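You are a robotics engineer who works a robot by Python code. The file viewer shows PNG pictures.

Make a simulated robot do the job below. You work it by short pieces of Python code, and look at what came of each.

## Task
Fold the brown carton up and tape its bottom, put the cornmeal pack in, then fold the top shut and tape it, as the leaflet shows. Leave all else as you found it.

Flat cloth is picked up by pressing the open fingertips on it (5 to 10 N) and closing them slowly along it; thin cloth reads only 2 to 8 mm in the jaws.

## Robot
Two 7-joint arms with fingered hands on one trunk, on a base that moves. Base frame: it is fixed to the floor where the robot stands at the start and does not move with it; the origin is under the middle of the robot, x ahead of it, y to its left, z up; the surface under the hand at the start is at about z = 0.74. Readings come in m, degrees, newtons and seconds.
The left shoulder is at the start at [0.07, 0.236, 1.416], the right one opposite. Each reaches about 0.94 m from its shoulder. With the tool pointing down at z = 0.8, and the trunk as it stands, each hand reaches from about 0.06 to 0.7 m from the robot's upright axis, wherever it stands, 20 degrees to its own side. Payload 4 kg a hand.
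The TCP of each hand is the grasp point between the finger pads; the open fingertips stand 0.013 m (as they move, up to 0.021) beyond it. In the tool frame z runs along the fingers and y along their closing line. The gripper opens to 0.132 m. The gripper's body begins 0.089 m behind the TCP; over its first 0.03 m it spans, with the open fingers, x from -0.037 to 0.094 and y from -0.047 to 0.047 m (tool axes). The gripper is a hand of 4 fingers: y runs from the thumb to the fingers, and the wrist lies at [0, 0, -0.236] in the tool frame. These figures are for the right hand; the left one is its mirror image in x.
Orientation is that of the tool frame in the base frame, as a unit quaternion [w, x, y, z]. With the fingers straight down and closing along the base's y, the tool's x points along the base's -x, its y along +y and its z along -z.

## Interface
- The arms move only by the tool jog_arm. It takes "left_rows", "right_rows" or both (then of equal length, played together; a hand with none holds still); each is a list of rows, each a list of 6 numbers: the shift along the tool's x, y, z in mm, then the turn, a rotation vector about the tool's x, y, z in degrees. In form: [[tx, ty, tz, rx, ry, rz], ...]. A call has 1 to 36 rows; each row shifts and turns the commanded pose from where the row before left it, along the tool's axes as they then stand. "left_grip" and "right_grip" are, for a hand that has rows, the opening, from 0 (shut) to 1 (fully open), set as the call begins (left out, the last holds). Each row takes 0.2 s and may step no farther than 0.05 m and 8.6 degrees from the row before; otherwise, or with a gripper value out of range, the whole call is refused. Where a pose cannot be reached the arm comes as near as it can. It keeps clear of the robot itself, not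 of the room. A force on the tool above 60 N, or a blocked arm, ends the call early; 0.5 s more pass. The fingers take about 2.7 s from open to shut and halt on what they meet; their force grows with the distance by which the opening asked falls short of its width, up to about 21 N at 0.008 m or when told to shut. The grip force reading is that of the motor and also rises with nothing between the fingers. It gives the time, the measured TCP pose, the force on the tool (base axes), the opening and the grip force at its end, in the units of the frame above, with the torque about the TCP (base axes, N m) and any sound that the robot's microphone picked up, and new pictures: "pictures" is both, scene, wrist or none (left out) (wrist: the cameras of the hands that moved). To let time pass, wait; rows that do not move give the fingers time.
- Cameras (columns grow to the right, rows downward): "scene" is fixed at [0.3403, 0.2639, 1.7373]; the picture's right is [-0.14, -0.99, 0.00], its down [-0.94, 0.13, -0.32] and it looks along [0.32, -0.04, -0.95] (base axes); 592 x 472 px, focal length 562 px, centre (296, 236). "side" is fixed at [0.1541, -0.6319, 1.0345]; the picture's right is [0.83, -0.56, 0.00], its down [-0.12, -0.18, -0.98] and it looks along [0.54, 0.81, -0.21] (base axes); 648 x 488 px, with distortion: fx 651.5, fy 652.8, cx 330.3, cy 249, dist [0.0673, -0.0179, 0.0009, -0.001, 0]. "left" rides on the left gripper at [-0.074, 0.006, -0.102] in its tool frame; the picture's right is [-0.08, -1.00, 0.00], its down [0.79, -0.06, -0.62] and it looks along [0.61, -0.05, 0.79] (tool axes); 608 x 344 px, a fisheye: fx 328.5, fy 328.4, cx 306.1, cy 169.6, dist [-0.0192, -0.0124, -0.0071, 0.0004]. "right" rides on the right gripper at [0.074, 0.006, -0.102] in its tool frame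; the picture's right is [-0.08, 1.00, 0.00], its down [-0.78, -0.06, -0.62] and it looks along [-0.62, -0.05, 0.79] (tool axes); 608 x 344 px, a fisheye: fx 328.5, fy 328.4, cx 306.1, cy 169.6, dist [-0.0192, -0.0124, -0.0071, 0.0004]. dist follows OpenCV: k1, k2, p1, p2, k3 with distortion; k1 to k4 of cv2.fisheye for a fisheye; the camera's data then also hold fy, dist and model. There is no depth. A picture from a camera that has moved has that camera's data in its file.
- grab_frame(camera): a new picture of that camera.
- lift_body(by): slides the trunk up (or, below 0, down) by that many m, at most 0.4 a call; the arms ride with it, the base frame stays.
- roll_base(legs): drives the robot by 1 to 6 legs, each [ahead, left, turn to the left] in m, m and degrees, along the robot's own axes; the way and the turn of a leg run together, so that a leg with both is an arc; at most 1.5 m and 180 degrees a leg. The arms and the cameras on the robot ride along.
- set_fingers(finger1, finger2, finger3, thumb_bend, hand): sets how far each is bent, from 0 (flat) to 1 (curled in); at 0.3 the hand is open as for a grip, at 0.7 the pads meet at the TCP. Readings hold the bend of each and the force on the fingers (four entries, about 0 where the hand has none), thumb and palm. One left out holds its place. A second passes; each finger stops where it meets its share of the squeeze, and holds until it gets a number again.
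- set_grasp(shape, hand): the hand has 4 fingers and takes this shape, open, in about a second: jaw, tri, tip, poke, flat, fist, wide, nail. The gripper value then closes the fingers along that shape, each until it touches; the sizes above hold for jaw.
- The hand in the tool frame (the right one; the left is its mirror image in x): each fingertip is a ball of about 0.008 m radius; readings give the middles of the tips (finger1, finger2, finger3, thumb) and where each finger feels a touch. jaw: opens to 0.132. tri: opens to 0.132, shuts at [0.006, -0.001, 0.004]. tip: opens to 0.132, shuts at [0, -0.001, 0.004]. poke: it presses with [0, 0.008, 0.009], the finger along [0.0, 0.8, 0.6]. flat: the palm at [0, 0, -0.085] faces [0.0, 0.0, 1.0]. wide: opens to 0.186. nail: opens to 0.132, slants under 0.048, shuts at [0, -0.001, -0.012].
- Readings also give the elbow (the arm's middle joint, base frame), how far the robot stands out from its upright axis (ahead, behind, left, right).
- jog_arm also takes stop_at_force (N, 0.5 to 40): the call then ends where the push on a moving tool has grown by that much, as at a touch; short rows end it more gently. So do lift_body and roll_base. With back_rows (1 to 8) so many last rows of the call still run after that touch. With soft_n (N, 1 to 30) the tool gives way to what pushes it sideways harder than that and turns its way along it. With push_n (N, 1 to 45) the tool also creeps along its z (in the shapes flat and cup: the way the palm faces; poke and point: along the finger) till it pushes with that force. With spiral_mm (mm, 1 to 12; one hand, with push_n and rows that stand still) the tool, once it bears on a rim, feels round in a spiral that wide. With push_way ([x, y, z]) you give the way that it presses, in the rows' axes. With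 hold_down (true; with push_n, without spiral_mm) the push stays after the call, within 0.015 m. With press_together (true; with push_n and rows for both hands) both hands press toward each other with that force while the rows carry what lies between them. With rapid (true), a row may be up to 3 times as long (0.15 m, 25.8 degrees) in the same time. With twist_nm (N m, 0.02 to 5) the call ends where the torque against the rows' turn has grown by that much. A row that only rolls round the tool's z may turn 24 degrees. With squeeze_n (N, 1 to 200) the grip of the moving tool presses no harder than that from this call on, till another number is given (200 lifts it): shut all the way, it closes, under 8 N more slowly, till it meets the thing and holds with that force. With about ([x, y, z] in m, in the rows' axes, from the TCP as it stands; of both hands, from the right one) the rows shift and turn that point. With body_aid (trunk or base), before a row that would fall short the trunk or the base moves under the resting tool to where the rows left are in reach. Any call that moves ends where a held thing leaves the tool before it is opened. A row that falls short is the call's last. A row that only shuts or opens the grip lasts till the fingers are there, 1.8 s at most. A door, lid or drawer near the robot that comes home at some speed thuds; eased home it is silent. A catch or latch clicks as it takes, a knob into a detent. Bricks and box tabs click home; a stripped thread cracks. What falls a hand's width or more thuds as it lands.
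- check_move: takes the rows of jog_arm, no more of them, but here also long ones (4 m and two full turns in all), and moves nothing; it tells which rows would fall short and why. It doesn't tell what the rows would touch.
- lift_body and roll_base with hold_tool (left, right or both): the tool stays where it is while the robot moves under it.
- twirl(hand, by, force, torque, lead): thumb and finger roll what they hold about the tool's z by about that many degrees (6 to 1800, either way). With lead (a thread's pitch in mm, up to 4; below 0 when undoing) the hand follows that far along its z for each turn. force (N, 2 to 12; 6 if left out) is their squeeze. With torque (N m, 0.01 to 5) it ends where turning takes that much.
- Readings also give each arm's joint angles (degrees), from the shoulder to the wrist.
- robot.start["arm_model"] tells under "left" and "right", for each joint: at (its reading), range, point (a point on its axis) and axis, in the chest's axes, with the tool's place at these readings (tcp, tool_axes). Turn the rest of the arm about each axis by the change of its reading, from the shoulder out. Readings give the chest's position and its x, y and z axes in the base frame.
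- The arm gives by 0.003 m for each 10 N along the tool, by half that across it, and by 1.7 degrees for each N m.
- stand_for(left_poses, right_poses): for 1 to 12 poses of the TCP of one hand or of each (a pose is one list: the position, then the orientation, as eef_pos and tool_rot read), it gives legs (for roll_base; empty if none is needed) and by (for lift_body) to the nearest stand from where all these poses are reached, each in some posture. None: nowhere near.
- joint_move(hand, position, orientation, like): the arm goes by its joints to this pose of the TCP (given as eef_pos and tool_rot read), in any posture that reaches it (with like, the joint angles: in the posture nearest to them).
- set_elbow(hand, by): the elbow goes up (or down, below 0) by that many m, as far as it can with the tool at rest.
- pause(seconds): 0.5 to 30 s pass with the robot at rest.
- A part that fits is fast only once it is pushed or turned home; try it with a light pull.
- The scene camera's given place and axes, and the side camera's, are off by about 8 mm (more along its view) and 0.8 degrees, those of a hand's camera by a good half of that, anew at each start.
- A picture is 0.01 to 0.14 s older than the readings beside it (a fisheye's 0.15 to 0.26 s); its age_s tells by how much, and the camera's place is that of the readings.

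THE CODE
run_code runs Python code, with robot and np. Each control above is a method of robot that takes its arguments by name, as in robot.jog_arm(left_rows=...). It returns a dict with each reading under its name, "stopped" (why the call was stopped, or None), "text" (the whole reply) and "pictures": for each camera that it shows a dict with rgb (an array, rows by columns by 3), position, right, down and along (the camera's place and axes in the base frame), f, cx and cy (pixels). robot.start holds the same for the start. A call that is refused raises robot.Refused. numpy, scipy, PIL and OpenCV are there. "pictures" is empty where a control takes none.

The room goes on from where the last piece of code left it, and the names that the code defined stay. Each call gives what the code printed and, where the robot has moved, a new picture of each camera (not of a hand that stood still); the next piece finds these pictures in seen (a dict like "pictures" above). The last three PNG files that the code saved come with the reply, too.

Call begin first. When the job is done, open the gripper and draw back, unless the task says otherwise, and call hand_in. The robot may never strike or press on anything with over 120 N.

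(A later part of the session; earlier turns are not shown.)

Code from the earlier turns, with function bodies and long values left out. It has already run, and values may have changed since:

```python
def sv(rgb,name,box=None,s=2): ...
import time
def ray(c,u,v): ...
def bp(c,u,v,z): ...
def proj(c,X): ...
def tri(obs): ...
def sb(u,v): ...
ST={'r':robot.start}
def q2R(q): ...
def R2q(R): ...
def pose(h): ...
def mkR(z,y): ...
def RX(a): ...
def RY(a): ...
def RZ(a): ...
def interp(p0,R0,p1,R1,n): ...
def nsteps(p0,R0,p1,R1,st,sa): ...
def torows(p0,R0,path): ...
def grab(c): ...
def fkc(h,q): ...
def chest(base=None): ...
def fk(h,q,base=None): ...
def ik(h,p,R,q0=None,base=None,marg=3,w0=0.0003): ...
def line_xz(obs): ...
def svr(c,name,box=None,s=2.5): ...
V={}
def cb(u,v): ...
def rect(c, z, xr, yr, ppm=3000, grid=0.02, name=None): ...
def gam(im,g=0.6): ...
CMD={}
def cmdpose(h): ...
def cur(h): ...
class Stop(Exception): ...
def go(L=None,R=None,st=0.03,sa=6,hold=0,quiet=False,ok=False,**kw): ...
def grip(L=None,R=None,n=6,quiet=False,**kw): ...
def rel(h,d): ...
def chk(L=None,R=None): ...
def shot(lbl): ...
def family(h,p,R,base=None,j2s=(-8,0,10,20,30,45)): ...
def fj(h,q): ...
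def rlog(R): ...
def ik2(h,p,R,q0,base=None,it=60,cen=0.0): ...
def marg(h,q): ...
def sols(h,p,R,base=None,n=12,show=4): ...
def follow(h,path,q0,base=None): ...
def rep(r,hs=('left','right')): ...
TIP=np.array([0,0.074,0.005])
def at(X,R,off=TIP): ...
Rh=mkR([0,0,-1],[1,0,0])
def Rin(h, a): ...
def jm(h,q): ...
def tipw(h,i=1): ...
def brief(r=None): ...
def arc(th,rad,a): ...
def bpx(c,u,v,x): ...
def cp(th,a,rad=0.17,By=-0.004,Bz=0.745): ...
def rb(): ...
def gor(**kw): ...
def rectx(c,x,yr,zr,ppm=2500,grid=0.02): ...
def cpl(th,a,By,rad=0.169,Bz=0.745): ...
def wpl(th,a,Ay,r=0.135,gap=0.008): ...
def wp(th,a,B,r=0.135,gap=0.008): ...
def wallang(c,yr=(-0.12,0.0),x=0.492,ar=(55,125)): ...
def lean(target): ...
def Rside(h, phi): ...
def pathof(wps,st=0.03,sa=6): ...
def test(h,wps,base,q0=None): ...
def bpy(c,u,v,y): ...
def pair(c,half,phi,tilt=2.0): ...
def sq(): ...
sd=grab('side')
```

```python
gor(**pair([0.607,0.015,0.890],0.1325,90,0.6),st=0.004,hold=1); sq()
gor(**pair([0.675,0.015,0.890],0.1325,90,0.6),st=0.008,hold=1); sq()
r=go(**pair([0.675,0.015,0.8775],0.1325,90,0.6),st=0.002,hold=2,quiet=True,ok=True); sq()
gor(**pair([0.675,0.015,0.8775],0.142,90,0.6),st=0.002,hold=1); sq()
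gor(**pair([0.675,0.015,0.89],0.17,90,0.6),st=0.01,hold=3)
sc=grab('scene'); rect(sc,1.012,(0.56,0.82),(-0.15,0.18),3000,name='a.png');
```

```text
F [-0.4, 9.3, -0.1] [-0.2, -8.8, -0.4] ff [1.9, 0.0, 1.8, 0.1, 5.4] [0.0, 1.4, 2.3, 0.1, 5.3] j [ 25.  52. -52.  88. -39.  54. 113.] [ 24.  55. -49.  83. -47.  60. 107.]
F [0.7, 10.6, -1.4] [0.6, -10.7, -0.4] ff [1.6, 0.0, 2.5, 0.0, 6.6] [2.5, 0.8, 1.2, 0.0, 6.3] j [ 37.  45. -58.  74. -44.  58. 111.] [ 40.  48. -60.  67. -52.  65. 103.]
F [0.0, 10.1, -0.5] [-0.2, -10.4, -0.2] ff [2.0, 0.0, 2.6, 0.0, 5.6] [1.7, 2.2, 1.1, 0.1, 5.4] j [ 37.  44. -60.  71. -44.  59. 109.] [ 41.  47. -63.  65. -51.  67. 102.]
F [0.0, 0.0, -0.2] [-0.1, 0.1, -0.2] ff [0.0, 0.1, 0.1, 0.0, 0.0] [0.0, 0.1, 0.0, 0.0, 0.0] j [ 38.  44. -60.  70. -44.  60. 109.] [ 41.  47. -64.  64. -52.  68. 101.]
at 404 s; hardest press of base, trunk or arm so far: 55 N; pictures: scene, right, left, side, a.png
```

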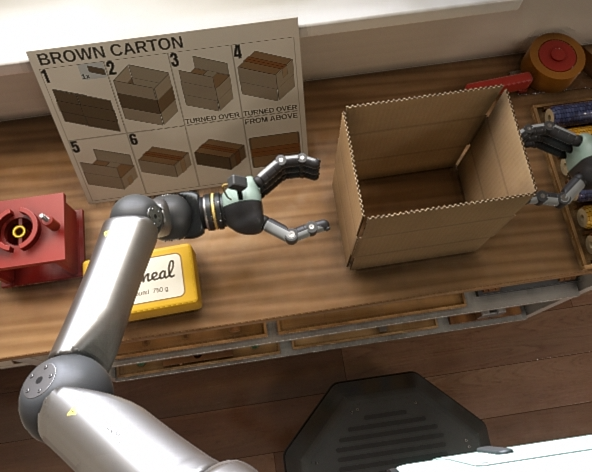

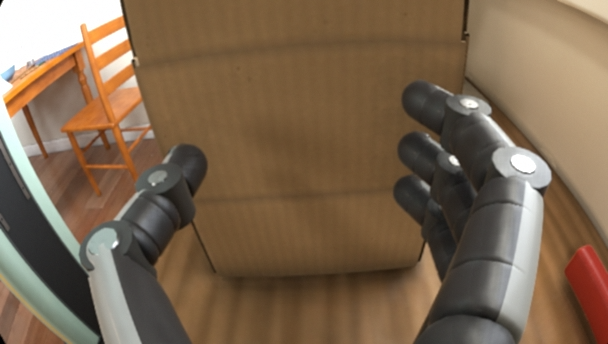

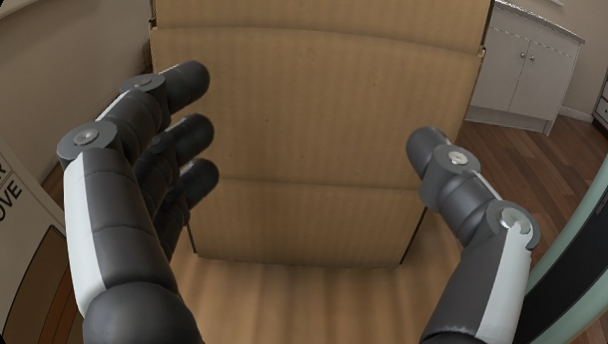

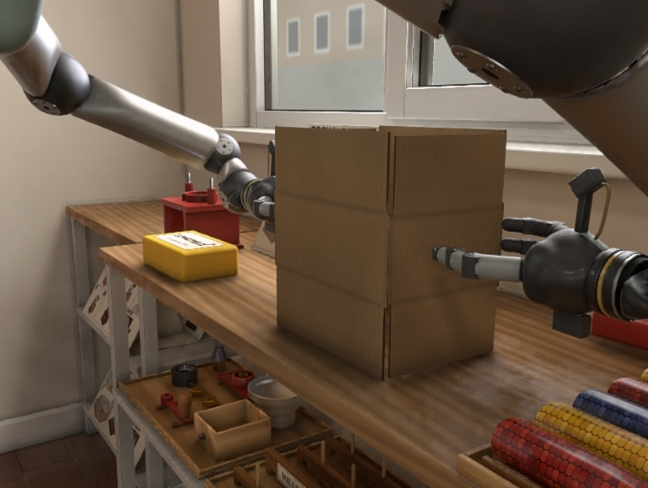

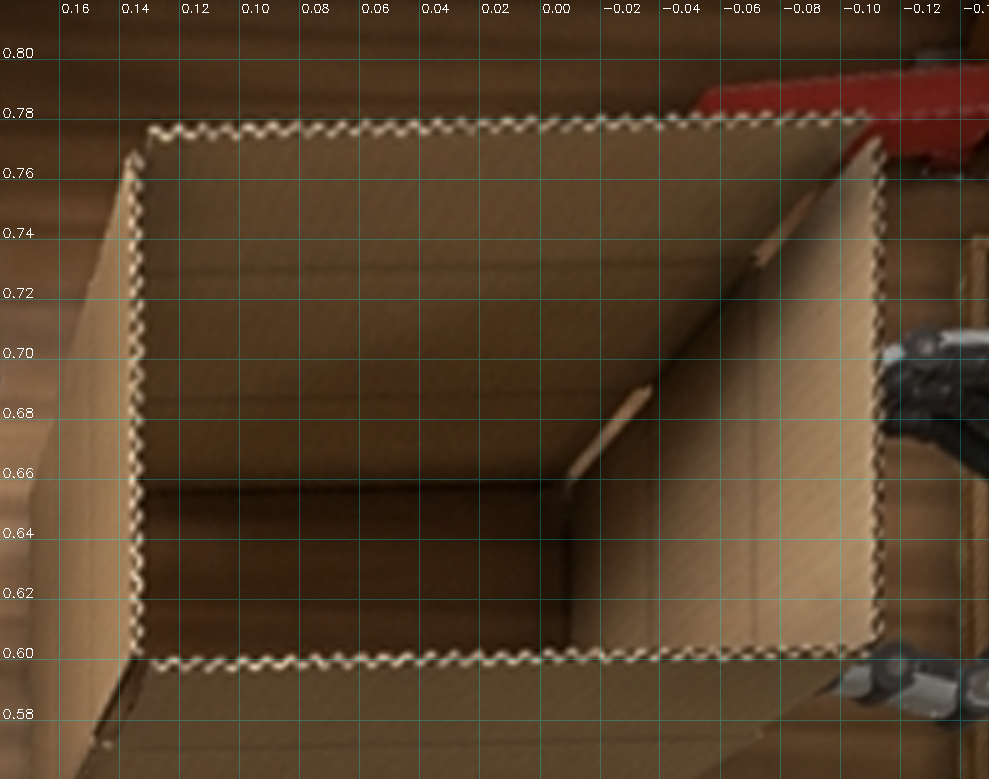

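```python
BX=np.array([0.675,0.015])
def fpose(h,beta,half,zh,a=25,r=0.062,gap=0.010,c=None,off=TIP):
    c=BX if c is None else c
    s=1 if h=='right' else -1; b=np.radians(beta)
    inw=r*np.sin(b)-gap*np.cos(b); up=r*np.cos(b)+gap*np.sin(b)
    return at([c[0],c[1]-s*half+s*inw,zh+up],Rin(h,a),off)
for base in [(0.16,0.044,0,1.36),(0.16,0.015,0,1.42)]:
    for h in ('left','right'):
        test(h,[fpose(h,b,0.1215,0.927,35 if b<60 else 25) for b in (-20,0,30,60,90,125)],base)
gor(**pair([0.675,0.015,0.93],0.21,45,0),st=0.015)
r=robot.lift_body(by=0.10); ST['r']=r; CMD.clear()
grip(L=1,R=1,quiet=True)
gor(L=fpose('left',-25,0.1215,0.927,35),R=fpose('right',-25,0.1215,0.927,35),st=0.015,sa=5,hold=1); rep(ST['r']);
```

```text
left err 0.0000 min [  70.   39. -110.   90.  -55.    2.   44.] max [ 84.  54. -97.  98. -42.  21.  53.] marg 26
right err 0.0000 min [  71.   46. -121.   90.  -54.    5.   40.] max [ 91.  57. -98.  98. -39.  27.  48.] marg 23
left err 0.0000 min [  63.   39. -115.   81.  -50.    3.   38.] max [ 80.  52. -96.  91. -36.  23.  45.] marg 29
right err 0.0000 min [  64.   39. -120.   82.  -49.    3.   38.] max [ 82.  52. -97.  91. -33.  24.  46.] marg 24
L p [0.6754 0.2343 0.9398] z [ 0.   -0.57 -0.82] y [ 0.   -0.82  0.57] F [-0.4, -0.6, 0.0] T [-0.02, 0.0, -0.03] w 0.132 ff [0.0, 0.1, 0.1, 0.1, 0.1, 0.1] j [78, 55, -102, 95, -46, 18, 41]
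R p [ 0.675  -0.2045  0.9397] z [-0.    0.57 -0.82] y [0.   0.82 0.57] F [0.2, 0.5, 0.8] T [0.05, -0.01, 0.06] w 0.1319 ff [0.0, 0.0, 0.0, 0.0, 0.0, 0.0] j [83, 59, -111, 92, -44, 25, 36]
at 414 s; hardest press of base, trunk or arm so far: 55 N; pictures: scene, right, left, side
```

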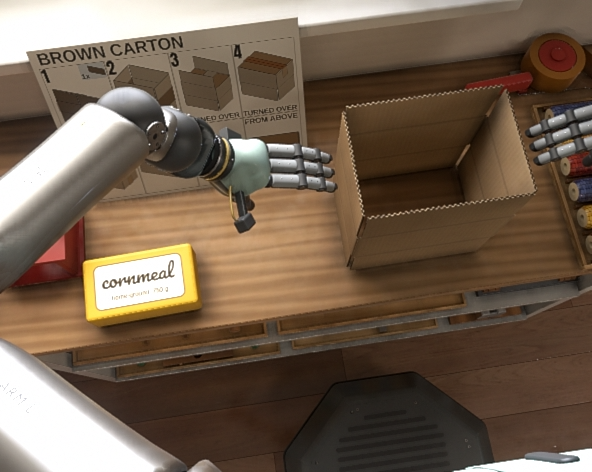

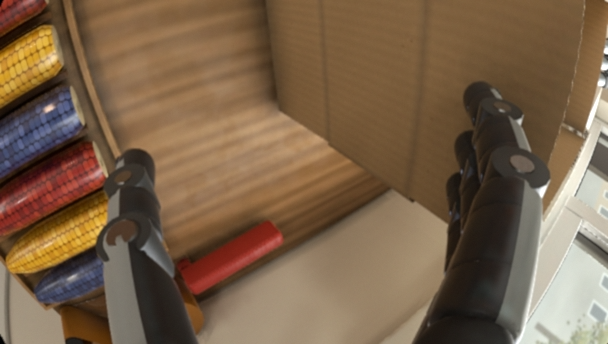

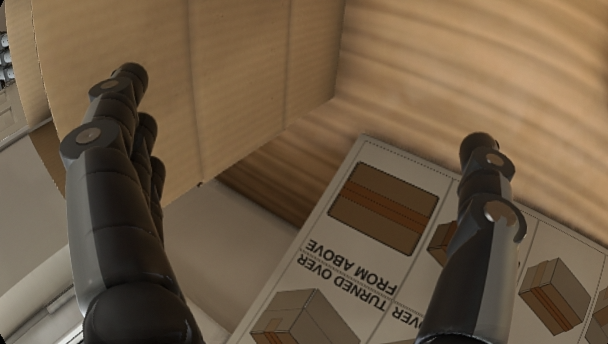

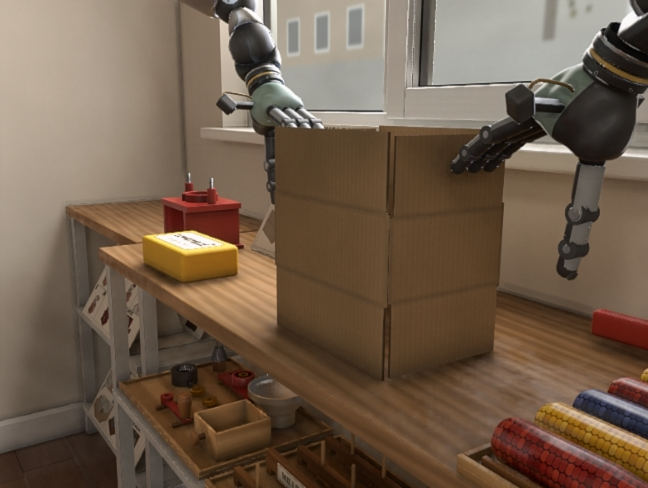

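```python
print(bpy(seen['right'],425,100,-0.108),bpy(seen['right'],325,100,-0.108),bpy(seen['left'],195,100,0.138),bpy(seen['left'],288,80,0.138))
def fold(bs,half=0.1215,zh=0.927,r=0.062,st=0.005,hold=2,a=None):
    al=lambda b: (35-10*min(max(b,0),90)/90) if a is None else a
    gor(L=[fpose('left',b,half,zh,al(b),r) for b in bs],R=[fpose('right',b,half,zh,al(b),r) for b in bs],st=st,hold=hold); brief()
fold([-10,0,15,30]); fold([45,60,70])
```

```text
[ 0.6848 -0.108   0.9246] [ 0.7219 -0.108   0.8249] [0.6883 0.138  0.9163] [0.7051 0.138  0.821 ]
L tip [0.6746 0.1145 0.985 ] F [0.5, 3.4, 1.4] ff [0.5, 3.3, 0.2, 0.0, 0.0] | R tip [ 0.6755 -0.0858  0.9867] F [0.3, -3.1, 1.1] ff [0.6, 0.1, 3.3, 0.0, 0.0] | 
L tip [0.6764 0.0814 0.9591] F [-0.2, 2.5, 2.6] ff [0.7, 1.4, 1.6, 0.0, 0.0] | R tip [ 0.6769 -0.051   0.958 ] F [0.4, -1.3, 2.6] ff [0.7, 1.8, 0.8, 0.0, 0.0] |
at 420 s; hardest press of base, trunk or arm so far: 55 N; pictures: scene, right, left, side
```

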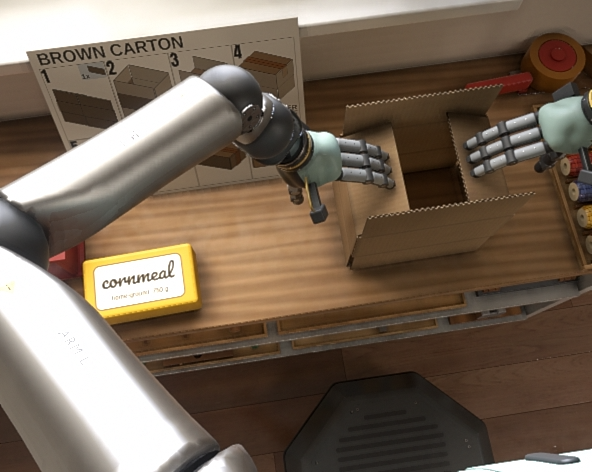

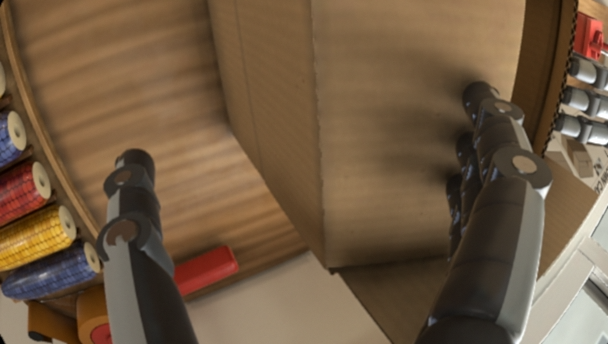

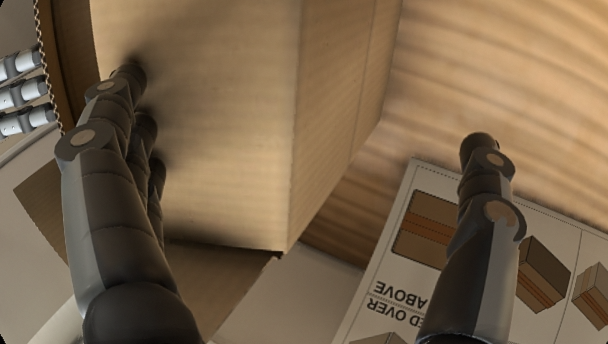

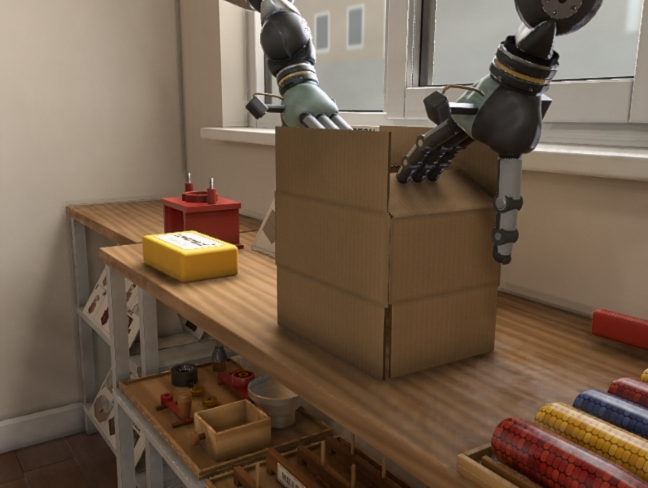

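```python
fold([80,90,100],zh=0.923,a=20); fold([110,120],zh=0.923,a=16,hold=4)
V['f1']=grab('right')
fold([100,80,55],zh=0.923,a=20,hold=3)
V['f2']=grab('right'); V['f3']=grab('side'); svr(V['f3'],'a.png',(260,110,540,260),5)
```

```text
L tip [0.6749 0.07   0.9237] F [-0.6, 0.7, 3.6] ff [0.8, 1.0, 1.2, 0.1, 0.0] | R tip [ 0.6732 -0.0429  0.9254] F [0.8, 0.3, 3.3] ff [0.9, 0.8, 1.3, 0.0, 0.0] | 
L tip [0.6747 0.077  0.9039] F [0.7, -1.6, 2.5] ff [0.9, 1.2, 1.0, 0.0, 0.0] | R tip [ 0.6749 -0.0462  0.9025] F [-0.7, 1.1, 3.0] ff [1.2, 0.9, 0.7, 0.1, 0.0] | 
L tip [0.6752 0.0913 0.9671] F [-1.0, -0.5, -0.2] ff [0.0, 0.0, 0.1, 0.0, 0.0] | R tip [ 0.6753 -0.0599  0.9662] F [-1.3, -0.5, 0.6] ff [0.0, 0.0, 0.1, 0.0, 0.0] |
at 428 s; hardest press of base, trunk or arm so far: 55 N; pictures: scene, right, left, side, a.png
```

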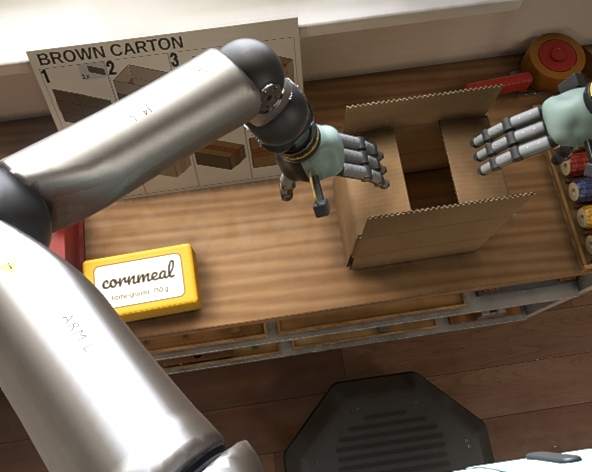

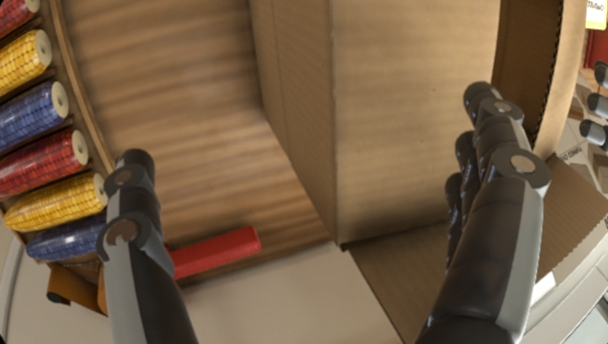

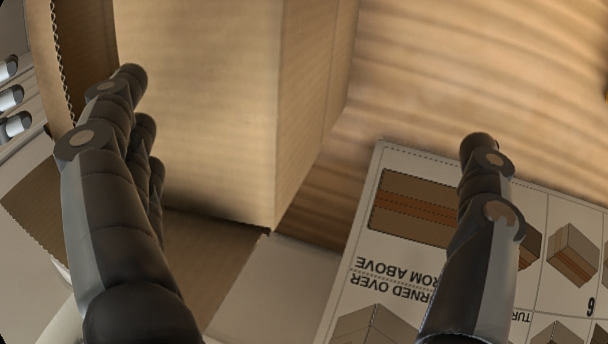

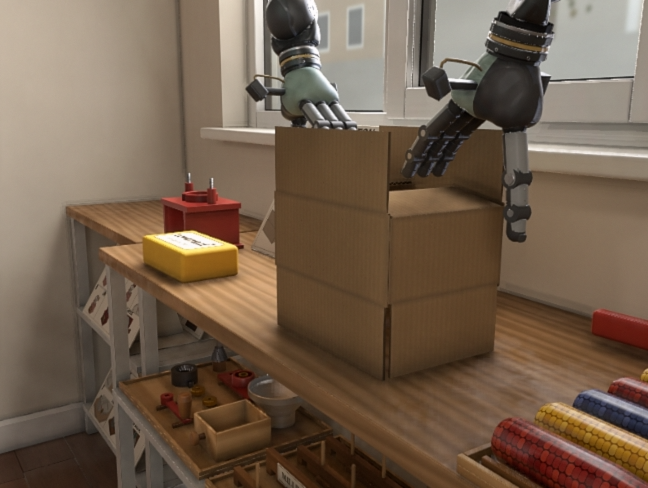

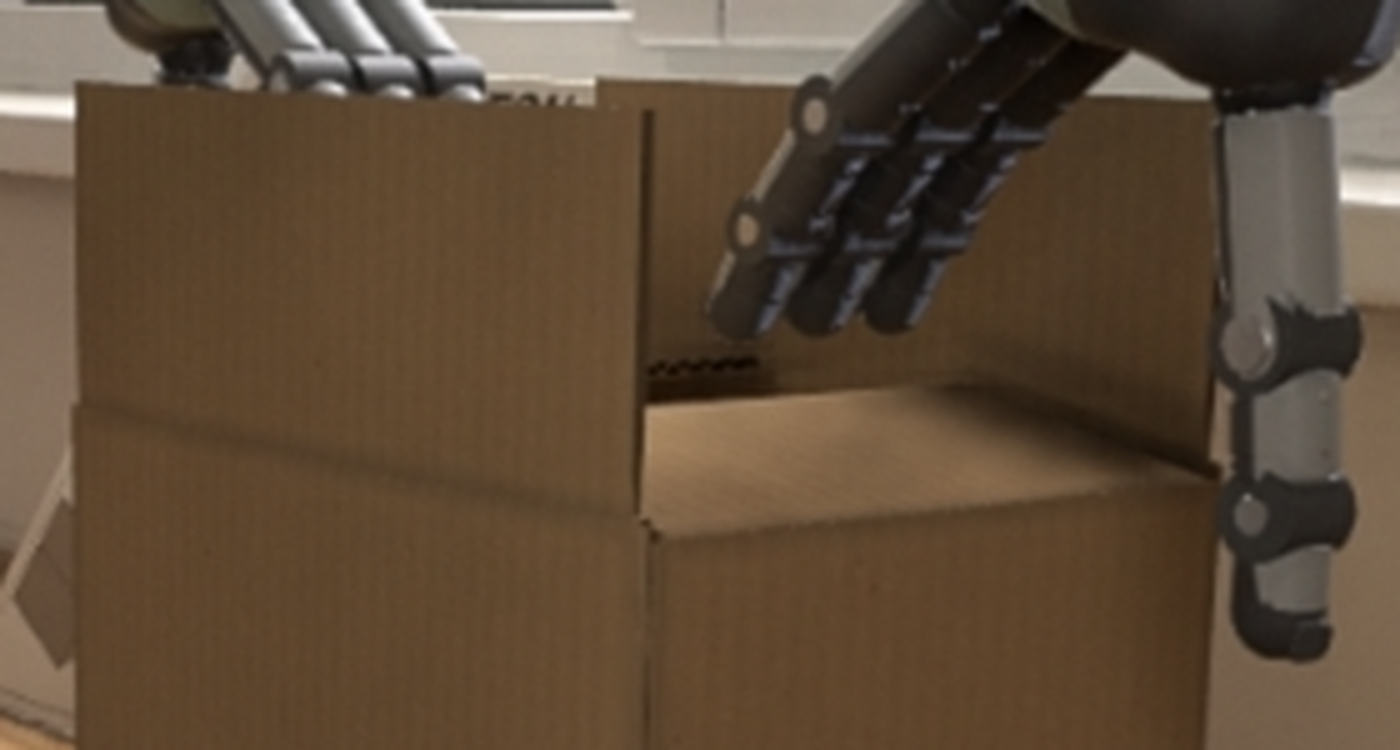

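```python
print(bpx(V['f3'],453,187,0.752),bpx(V['f3'],501,206,0.752))
fold([80,100,120],zh=0.923,a=15); fold([131],zh=0.923,a=12,hold=4)
fold([110,90,55],zh=0.923,a=18,hold=3)
V['f3']=grab('side'); svr(V['f3'],'a.png',(260,110,540,260),5)
```

```text
[ 0.752  -0.0235  0.9319] [ 0.752  -0.1045  0.9174]
L tip [0.6746 0.0758 0.902 ] F [0.7, -1.0, 3.9] ff [1.1, 0.8, 0.8, 0.0, 0.1] | R tip [ 0.6772 -0.0448  0.9024] F [0.9, -1.0, 3.0] ff [1.1, 1.0, 0.7, 0.1, 0.1] | 
L tip [0.6755 0.0821 0.891 ] F [-1.2, -1.0, 3.6] ff [1.2, 1.0, 1.0, 0.0, 0.0] | R tip [ 0.6757 -0.0518  0.8912] F [1.2, 0.7, 3.4] ff [1.3, 1.3, 0.8, 0.0, 0.0] | 
L tip [0.6755 0.0895 0.9649] F [0.7, -0.5, -0.2] ff [0.0, 0.0, 0.0, 0.0, 0.0] | R tip [ 0.6758 -0.0624  0.9675] F [-0.2, -0.5, 0.5] ff [0.0, 0.1, 0.0, 0.0, 0.0] |
at 438 s; hardest press of base, trunk or arm so far: 55 N; pictures: scene, right, left, side, a.png
```

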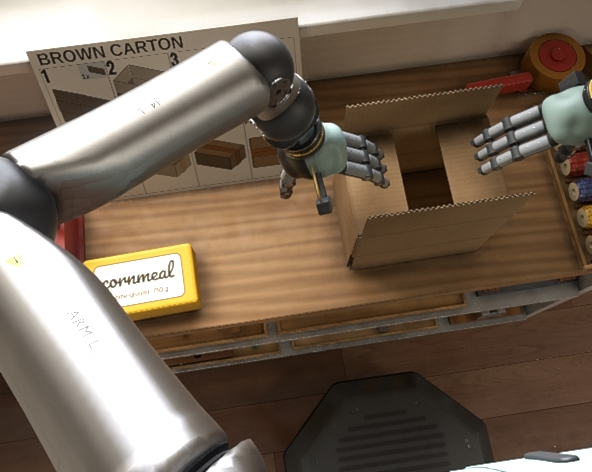

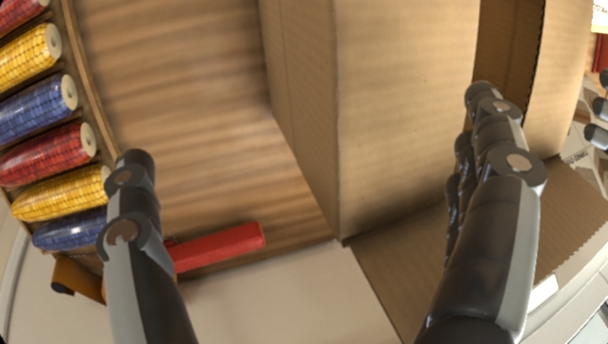

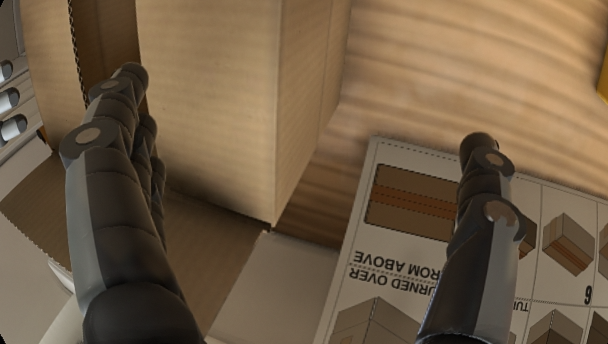

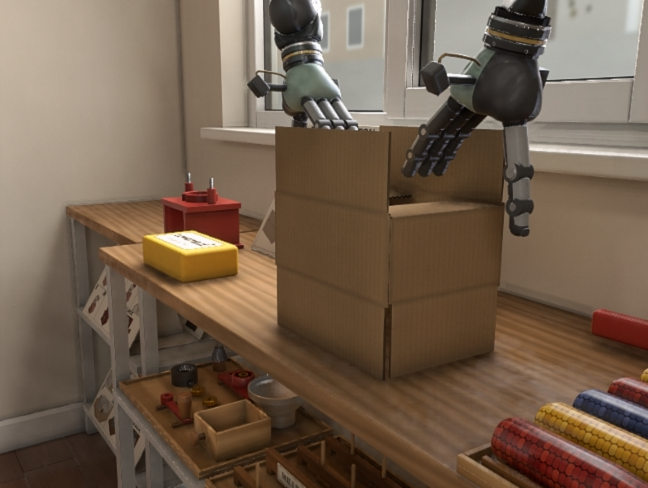

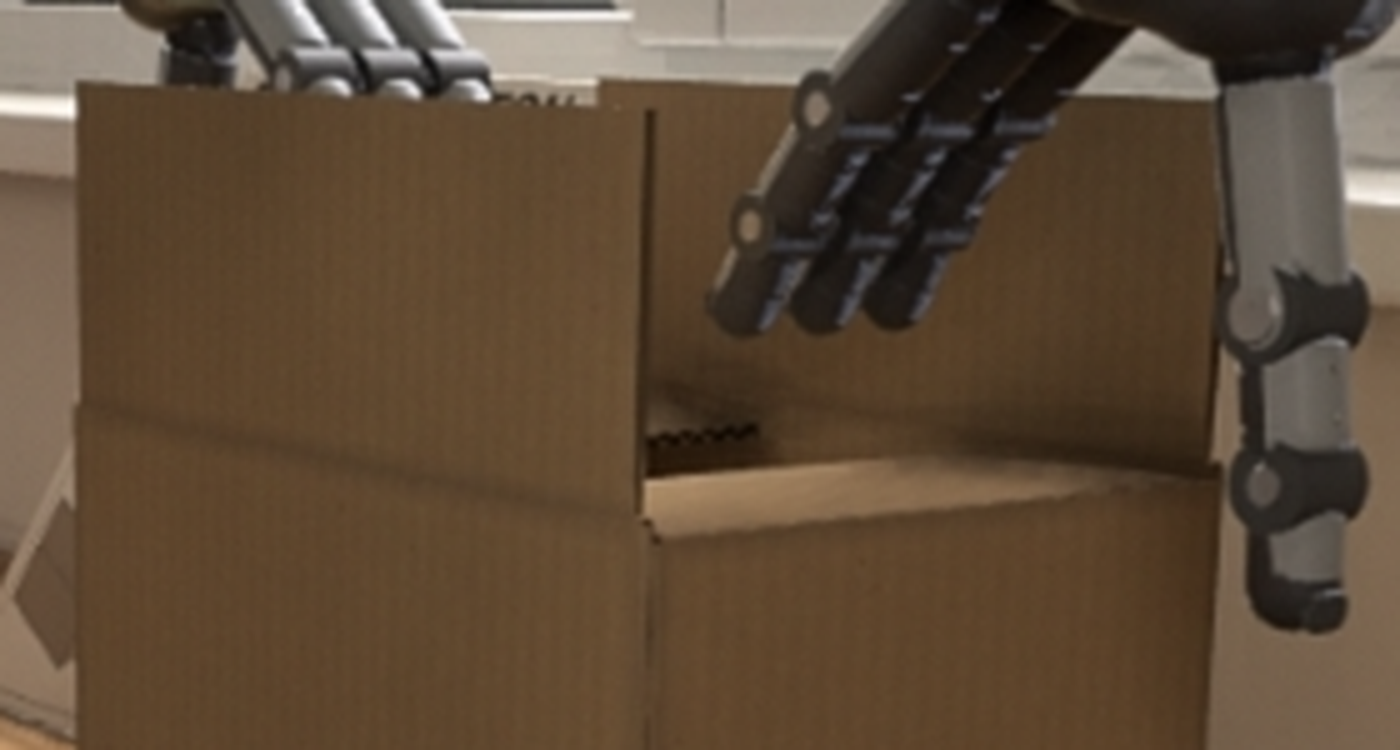

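```python
gor(L=at([0.675,0.22,1.0],Rin('left',25)),R=at([0.675,-0.19,1.0],Rin('right',25)),st=0.015)
def yawpath(sign,tilt=0,c=BX,z=0.992,rad=0.087,n=6,lean=0):
    out=[]
    for a in np.linspace(0,90,n+1):
        Rz=RZ(sign*a); p=np.r_[c,z]+Rz@np.array([-rad,0,0]); out.append((p,Rz@RX(tilt)@Rh))
    return out
for base in [(0.16,0.044,0,1.42),(0.16,0.044,0,1.455),(0.10,0.10,0,1.455)]:
    for tilt in (0,10):
        print(base,tilt)
        w=yawpath(1,tilt); q,e=ik2('right',*w[0],[70,45,-95,90,-60,0,120],base,cen=0.2); test('right',w,base,q)
        w=yawpath(-1,-tilt); q,e=ik2('left',*w[0],[70,45,-95,90,-60,0,120],base,cen=0.2); test('left',w,base,q)
```

```text
(0.16, 0.044, 0, 1.42) 0
right err 0.0164 min [  77.   18. -115.   93.  -81.  -12.   70.] max [ 92.  24. -96. 106. -66.   1. 169.] marg 0
left err 0.0215 min [  77.    9. -115.   89.  -81.  -11.   75.] max [ 92.  15. -96. 100. -65.   3. 169.] marg 0
(0.16, 0.044, 0, 1.42) 10
right err 0.0000 min [  77.   18. -118.   82.  -72.  -13.   64.] max [ 93.  29. -96. 107. -67.  15. 169.] marg 0
left err 0.0009 min [  69.   10. -118.   78.  -81.  -18.   68.] max [ 92.  20. -86. 101. -66.  17. 169.] marg 0
(0.16, 0.044, 0, 1.455) 0
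right err 0.0056 min [  72.   17. -113.   90.  -81.  -17.   67.] max [ 87.  24. -95. 102. -66.  -3. 169.] marg 0
left err 0.0103 min [  72.    8. -114.   85.  -81.  -16.   72.] max [ 87.  15. -95.  96. -65.  -1. 169.] marg 0
(0.16, 0.044, 0, 1.455) 10
right err 0.0000 min [  71.   17. -116.   78.  -71.  -17.   62.] max [ 88.  28. -95. 103. -67.  12. 164.] marg 5
left err 0.0000 min [  70.    9. -116.   73.  -73.  -18.   65.] max [ 87.  20. -94.  97. -66.  14. 167.] marg 2
(0.1, 0.1, 0, 1.455) 0
right err 0.0000 min [  80.   22. -112.   77.  -73.  -10.   53.] max [  86.   28. -103.   94.  -66.    2.  160.] marg 8
left err 0.0018 min [  73.   -4. -113.   61.  -81.  -15.   63.] max [ 85.   3. -93.  74. -67.   6. 160.] marg 0
(0.1, 0.1, 0, 1.455) 10
right err 0.0000 min [  73.   16. -119.   61.  -69.  -11.   47.] max [ 87.  32. -94.  95. -67.  18. 152.] marg 12
left err 0.0100 min [  70.   -4. -116.   42.  -79.  -15.   47.] max [ 84.   8. -90.  77. -68.  20. 157.] marg 0
at 440 s; hardest press of base, trunk or arm so far: 55 N; pictures: scene, right, left, side
```

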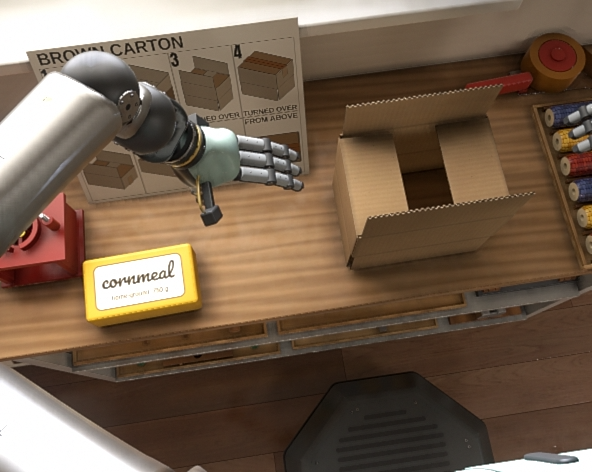

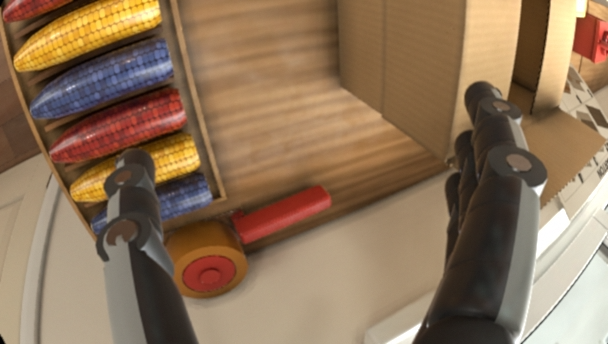

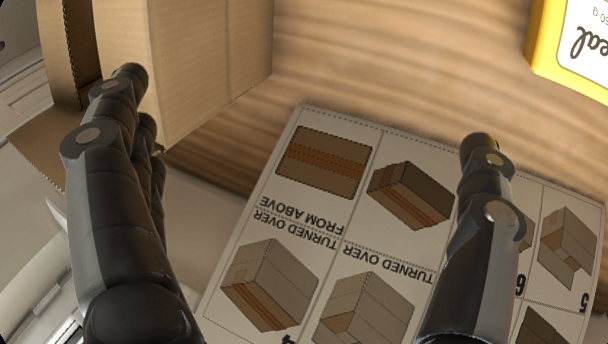

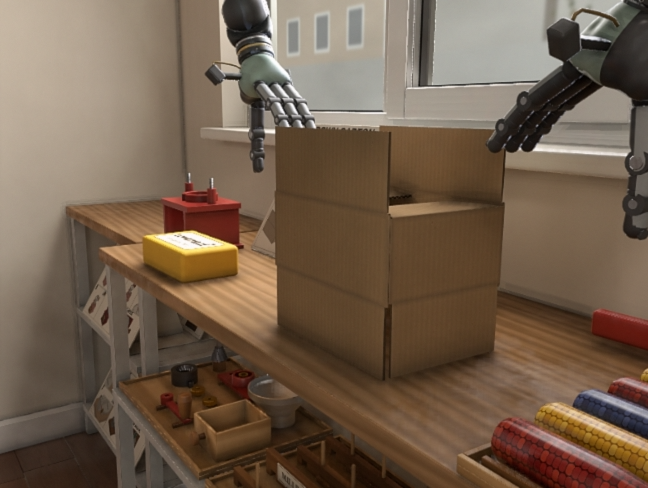

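```python
r=robot.lift_body(by=0.085); ST['r']=r
r=robot.roll_base(legs=[[-0.04,0,0]]); ST['r']=r; CMD.clear(); print(r['robot x, y, heading'],r['chest position'])
Rm=mkR([0,0,-1],[-1,0,0])
def yawpath(sign,tilt=0,c=BX,z=0.992,rad=0.087,n=15):
    return [(np.r_[c,z]+RZ(sign*a)@np.array([-rad,0,0]),RZ(sign*a)@RX(tilt)@Rm) for a in np.linspace(0,90,n+1)]
w=yawpath(1,10)
pre=(w[0][0]+[0,-0.012,0.065],w[0][1])
test('right',[cur('right'),pre]+w,None)
gor(L=rel('left',[-0.02,0.06,0.0]),R=(cur('right')[0]+[-0.02,0,0.04],cur('right')[1]),st=0.02)
grip(R=0.5,quiet=True)
gor(R=pre,st=0.015,sa=5,hold=1); rep(ST['r'],['right'])
gor(R=w[0],st=0.008,hold=1); rep(ST['r'],['right']);
```

```text
[0.1132, 0.0419, 0.4] [0.1175, 0.0423, 1.4572]
right err 0.0000 min [  82.   11. -121.   65.  -66.   -7. -124.] max [  90.   61. -102.  104.  -59.   20.   33.] marg 15
R p [0.588  0.0041 1.059 ] z [-0.    0.17 -0.99] y [-1.  0.  0.] F [-0.7, -0.2, -1.0] T [0.0, -0.01, -0.01] w 0.0658 ff [0.0, 0.0, 0.0, 0.0, 0.1, 0.0] j [93, 24, -111, 105, -60, -1, -10]
R p [0.5887 0.0152 0.9938] z [-0.01  0.17 -0.99] y [-1.    0.    0.01] F [-0.5, 0.2, -0.1] T [0.01, 0.0, -0.03] w 0.0658 ff [0.1, 0.1, 0.1, 0.0, 0.0, 0.0] j [87, 21, -114, 99, -56, -5, -13]
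at 454 s; hardest press of base, trunk or arm so far: 55 N; pictures: scene, right, left, side
```

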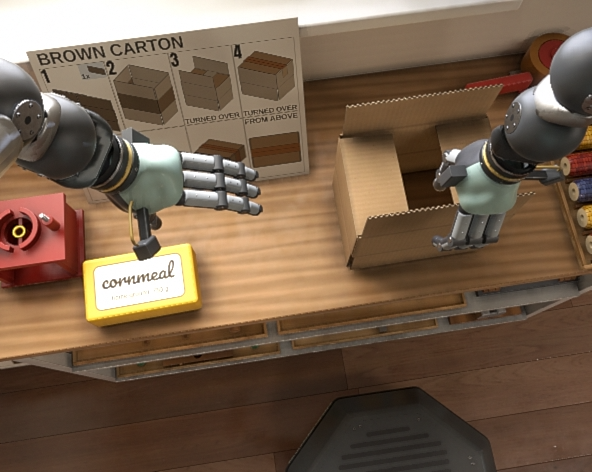

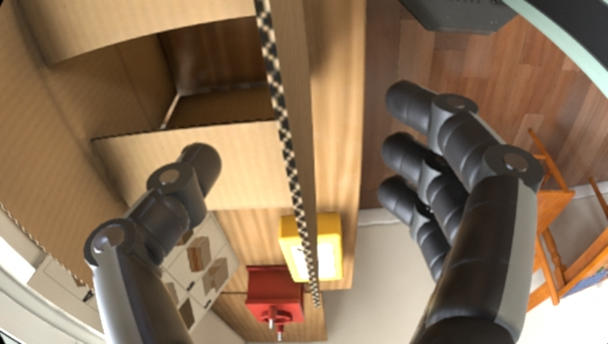

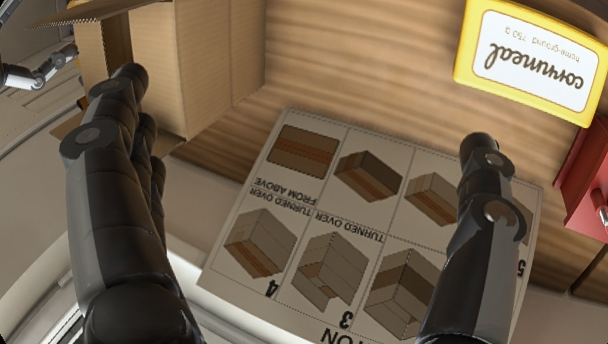

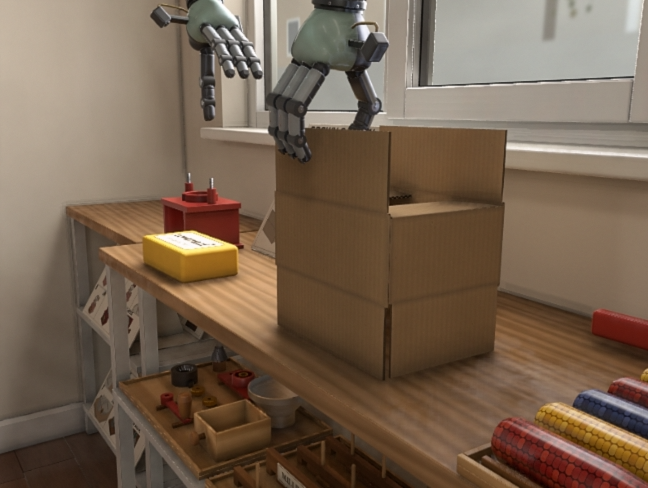

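```python
grip(R=0.0,n=10,squeeze_n=10)
gor(R=w[1:8],st=0.005,sa=3); rep(ST['r'],['right'])
gor(R=w[8:],st=0.005,sa=3,hold=2); rep(ST['r'],['right']);
```

```text
R p [0.5886 0.0152 0.9936] z [-0.01  0.17 -0.99] y [-1.    0.    0.01] F [0.3, -0.2, -1.2] T [0.0, 0.0, 0.06] w 0.0003 ff [2.3, 3.5, 3.0, 0.0, 8.7, 0.1] j [87, 21, -114, 99, -56, -5, -13]
R p [ 0.6113 -0.0443  0.9919] z [-0.12  0.13 -0.98] y [-0.74 -0.67  0.  ] F [0.5, -0.5, -0.5] T [-0.01, 0.03, -0.03] w 0.0004 ff [3.3, 3.4, 2.4, 0.0, 9.2, 0.1] j [93, 21, -123, 92, -53, 10, -61]
R p [ 0.6737 -0.0736  0.993 ] z [-0.18 -0.   -0.98] y [-0. -1.  0.] F [0.3, -0.1, -0.9] T [0.0, 0.01, -0.02] w 0.0 ff [3.1, 3.6, 2.3, 0.1, 9.2, 0.0] j [94, 11, -129, 72, -59, 24, -117]
at 466 s; hardest press of base, trunk or arm so far: 55 N; pictures: scene, right, side
```

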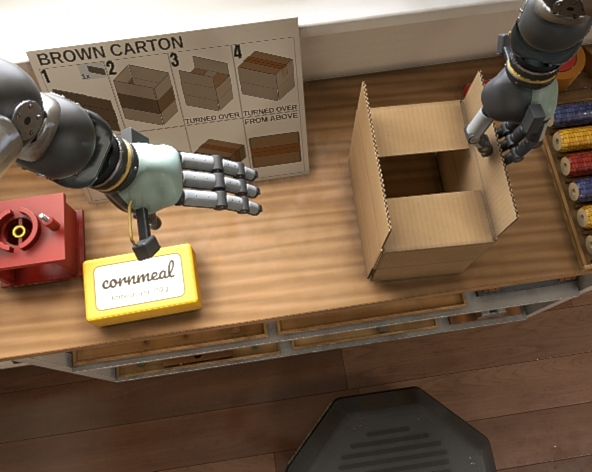

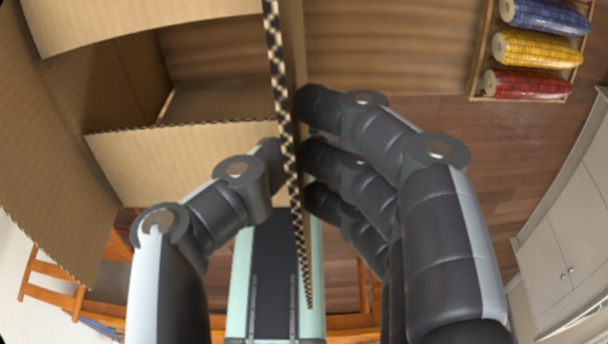

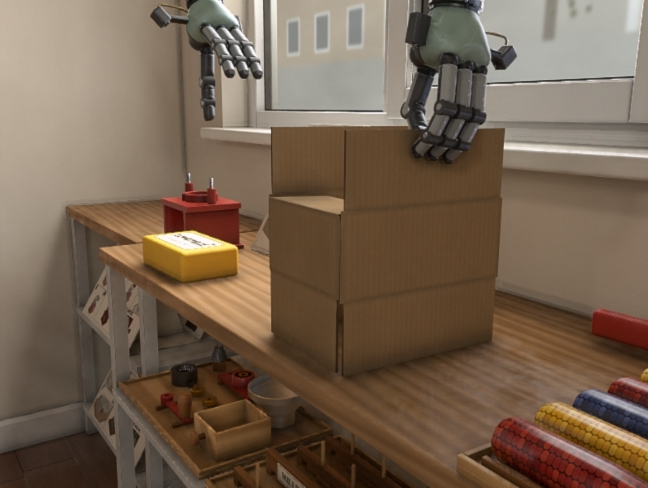

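```python
def gunR(psi):  # right tool: z=+y, x=handle up, y=trailing
    t=np.radians(psi); return mkR([0,1,0],[np.cos(t),0,-np.sin(t)])
ROL=np.array([-0.205,-0.03,-0.068])   # roller centre in tool frame (power grasp guess)
def gp(x,y,z,psi): return at([x,y,z],gunR(psi),ROL)
def stroke(cx,cy,zt):
    return [gp(cx+0.145,cy,zt-0.05,12),gp(cx+0.135,cy,zt+0.012,12),gp(cx,cy,zt+0.012,0),gp(cx-0.123,cy,zt+0.012,-40),gp(cx-0.135,cy,zt-0.05,-55),gp(cx-0.17,cy,zt-0.06,-20)]
res=[]
cx,cy=0.655,0.015
t0=time.time()
for bx in (0.05,0.11,0.17):
  for by in (-0.15,-0.05,0.05,0.15):
    for hd in (0,20):
      for bz in (1.3,1.45):
        base=(bx,by,hd,bz); w=stroke(cx,cy,0.93); best=None
        for q0 in ([45,45,-60,70,-50,50,100],[20,10,-20,80,-60,-10,60]):
            q,e=ik2('right',*w[2],q0,base,cen=0.3)
            if e>1e-3: continue
            Q1,e1=follow('right',pathof(w[2::-1],0.05,10),q,base); Q2,e2=follow('right',pathof(w[2:],0.05,10),q,base)
            m=min(marg('right',x) for x in np.vstack([Q1,Q2]))
            if max(e1,e2)<1e-3 and (best is None or m>best[0]): best=(m,base,Q1[-1].round(0),q.round(0),Q2[-3].round(0))
        if best: res.append(best)
res.sort(key=lambda r:-r[0])
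for r in res[:10]: print(round(r[0]),*r[1:])
print(time.time()-t0)
```

```text
13 (0.17, -0.05, 20, 1.45) [ 53.  22. -58.  27. -45.  62. 118.] [  9.  35. -20. 100. -44.  22. 120.] [-24.  38. -37. 116. -21.  19.  58.]
10 (0.17, 0.05, 20, 1.45) [ 51.  32. -61.  31. -49.  69. 116.] [ -1.  42.  -7. 102. -50.  32. 118.] [-39.  45. -21. 118. -27.  31.  57.]
5 (0.17, -0.15, 20, 1.45) [ 56.  10. -70.  19. -21.  63. 139.] [ 16.  19. -21.  92. -49.  11. 113.] [-15.  23. -42. 109. -23.   9.  55.]
5 (0.11, -0.15, 20, 1.3) [ 69.  14. -61.  23. -40.  55. 135.] [ 32.  21. -17.  96. -55.   6. 132.] [ -8.  23. -33. 130. -32.  -9.  75.]
3 (0.17, 0.15, 20, 1.45) [ 52.  40. -71.  29. -42.  82. 122.] [-10.  52.   1.  99. -50.  46. 117.] [-52.  39.   5. 114. -50.  42.  47.]
0 (0.17, -0.05, 0, 1.3) [ 71.   1. -73.  24. -39.  62. 138.] [ 37.  18. -34.  98. -55.  14. 134.] [ -2.  33. -45. 134. -36.  -1.  80.]
0 (0.17, -0.15, 20, 1.3) [ 51.  18. -28.  51. -58.  26. 123.] [ 24.  22. -19. 109. -51.   1. 135.] [-23.  12. -27. 133. -42. -14.  64.]
10.50381588935852
at 466 s; hardest press of base, trunk or arm so far: 55 N; pictures: none, as the robot has not moved
```

```python
def rotw(w,c,g):  # rotate poses about box centre; g>0: leading direction turns toward +y
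    Rz=RZ(-g); c=np.r_[c,0]
    return [(c+Rz@(p-c),Rz@R) for p,R in w]
def segd(a,b,c,d):
    t=np.linspace(0,1,9); A=a+np.outer(t,b-a); B=c+np.outer(t,d-c)
    return np.sqrt(((A[:,None]-B[None])**2).sum(2)).min()
def links(h,q,base):
    p,R,pts=fk(h,q,base); return [(pts[1],pts[3]),(pts[3],pts[4]),(pts[4],pts[5]),(pts[5],p-0.03*R[:,2])]
def armd(qL,qR,base): return min(segd(*a,*b) for a in links('left',qL,base)[1:] for b in links('right',qR,base)[1:])
def leftA(cx,cy,zt,pitch=30):
    t=np.radians(pitch); R=mkR([np.sin(t),0,-np.cos(t)],[1,0,0.01]); return at([cx-0.06,cy,zt+0.008],R,np.array([0,0.047,0.005]))
def leftB(cx,cy,zt,roll=35):
    t=np.radians(roll); R=mkR([0,-np.sin(t),-np.cos(t)],[0,-1,0]); return at([cx-0.05,cy+0.06,zt+0.008],R,np.array([0,0.047,0.005]))
def bestq(h,pz,base,seeds):
    best=None
    for q0 in seeds:
        q,e=ik2(h,*pz,q0,base,cen=0.3)
        if e<1e-3 and (best is None or marg(h,q)>marg(h,best)): best=q
    return best
t0=time.time(); cx,cy=0.675,0.015
for g in (25,45,65,90):
  res=[]
  for bx in (0.04,0.11,0.18):
    for by in (-0.05,0.05,0.15):
      for hd in (0,15):
        for bz in (1.32,1.45):
            base=(bx,by,hd,bz); w=rotw(stroke(cx,cy,0.93),(cx,cy),g); best=None
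            for q0 in ([45,45,-60,70,-50,50,100],[20,10,-20,80,-60,-10,60]):
                q,e=ik2('right',*w[2],q0,base,cen=0.3,it=40)
                if e>1e-3: continue
                Q1,e1=follow('right',pathof(w[2::-1],0.07,14),q,base); Q2,e2=follow('right',pathof(w[2:],0.07,14),q,base)
                m=min(marg('right',x) for x in np.vstack([Q1,Q2]))
                if max(e1,e2)<1e-3 and (best is None or m>best[0]): best=(m,base,Q1[-1].round(0),Q2[-3].round(0))
            if best: res.append(best)
  res.sort(key=lambda r:-r[0]); print('g',g)
  for r in res[:3]:
    A,B=rotw([leftA(cx,cy,0.93),leftB(cx,cy,0.93)],(cx,cy),g)
    sd_=[[70,45,-95,90,-60,0,120],[70,45,-95,90,-60,0,20],[20,10,0,90,0,-70,0]]
    qa=bestq('left',A,r[1],sd_); qb=bestq('left',B,r[1],sd_)
    print(round(r[0]),*r[1:],'\n    A',None if qa is None else qa.round(0),'B',None if qb is None else (qb.round(0),round(armd(qb,r[3],r[1]),3)))
print(time.time()-t0)
```

```text
g 25
19 (0.18, -0.05, 15, 1.45) [ 25.  25. -18.  62. -42.  27. 118.] [-18.  16. -52. 105.   4.   8.  43.] 
    A [ 31.  34. -75. 111. -34. -55.  76.] B (array([  71.,    9., -113.,   43.,  -60.,   40.,   -1.]), np.float64(0.242))
18 (0.18, 0.05, 0, 1.45) [ 47.  18. -41.  33. -49.  45. 112.] [-17.  25. -48. 110. -12.  10.  47.] 
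    A [ 32.  33. -81. 114. -27. -66.  88.] B (array([ 64.,  29., -96.,  68., -56.,  21.,  13.]), np.float64(0.238))
15 (0.11, -0.05, 15, 1.45) [ 46.  21. -31.  29. -44.  41. 113.] [-12.  15. -46. 102.  -2.   7.  48.] 
    A [ 41.  29. -78. 100. -39. -47.  82.] B None
g 45
19 (0.11, 0.15, 0, 1.45) [ 42.  26. -25.  33. -45.  40. 113.] [-14.  16. -41. 104.  -1.   7.  49.] 
    A [ 44.  22. -79.  93. -41. -45.  80.] B None
18 (0.18, 0.15, 0, 1.45) [ 21.  31. -13.  63. -41.  30. 120.] [-22.  19. -45. 109.   3.  10.  44.] 
    A [ 38.  25. -80. 104. -38. -53.  80.] B (array([  77.,   -4., -143.,   42.,  -21.,   58.,   33.]), np.float64(0.242))
17 (0.11, 0.15, 15, 1.45) [ 14.  39.  -1.  57. -40.  36. 122.] [-25.  18. -31. 110.   6.  10.  49.] 
    A [ 45.   6. -81.  80. -43. -41.  70.] B None
g 65
10 (0.04, 0.15, 15, 1.32) [  6.  31.  25.  87. -36.   3. 131.] [ -0.   8. -41. 111.  33. -16.  44.] 
    A [ 74.   1. -90.  67. -55.  -5.  70.] B None
9 (0.18, 0.15, 15, 1.45) [-26.  39.   9.  95.  -0.  21. 141.] [-17.   8. -50. 101.  40.   9.  45.] 
    A [ 49.  12. -85.  85. -48. -28.  59.] B None
8 (0.11, 0.15, 15, 1.45) [-10.  33.  13.  83. -17.  20. 132.] [-10.   7. -44.  97.  34.   6.  48.] 
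    A [ 54.   5. -85.  69. -48. -19.  55.] B None
g 90
0 (0.04, 0.15, 15, 1.32) [-18.  31.  18. 113.   5. -16. 135.] [ 27.  -1. -56.  78.  68. -22.  51.] 
    A None B None
0 (0.11, 0.15, 15, 1.32) [-35.  36.  17. 123.  17. -15. 139.] [ 18.  -2. -57.  88.  73. -17.  41.] 
    A [ 79.  -1. -97.  60. -57.  15.  48.] B None
20.498430013656616
at 466 s; hardest press of base, trunk or arm so far: 55 N; pictures: none, as the robot has not moved
```

```python
w=yawpath(1,10,n=18)
gor(R=[w[i] for i in (17,16,15,14,13)],st=0.005,sa=3,hold=2)
grip(R=0.45,n=8,squeeze_n=200)
gor(R=rel('right',[0,0,0.06]),st=0.012)
gor(R=at([0.60,-0.2,1.05],RZ(-25)@Rin('right',30)),st=0.02,sa=6,hold=2); rep(ST['r'])
sc=grab('scene'); rect(sc,1.014,(0.50,0.86),(-0.17,0.19),2800,name='a.png');
```

```text
R p [ 0.639  -0.0645  0.9931] z [-0.16  0.07 -0.98] y [-0.42 -0.91  0.  ] F [0.3, -1.3, -0.1] T [-0.05, 0.01, -0.02] w 0.0584 ff [0.0, 0.2, 0.0, 0.1, 0.0, 0.1] j [92, 20, -120, 83, -60, 15, -90]
L p [0.6153 0.3482 1.0602] z [-0.   -0.43 -0.9 ] y [-0.01 -0.9   0.43] F [0.2, -0.2, -1.0] T [-0.01, 0.0, 0.0] w 0.1317 ff [0.0, 0.0, 0.0, 0.1, 0.0, 0.1] j [85, 66, -102, 98, -60, 17, 33]
R p [ 0.5725 -0.2613  1.0183] z [ 0.21  0.45 -0.87] y [0.37 0.78 0.5 ] F [-0.4, 0.3, 1.1] T [0.0, -0.01, 0.02] w 0.0584 ff [0.0, 0.0, 0.1, 0.0, 0.0, 0.1] j [65, 78, -92, 111, -42, 4, 53]
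at 481 s; hardest press of base, trunk or arm so far: 55 N; pictures: scene, right, side, a.png
```

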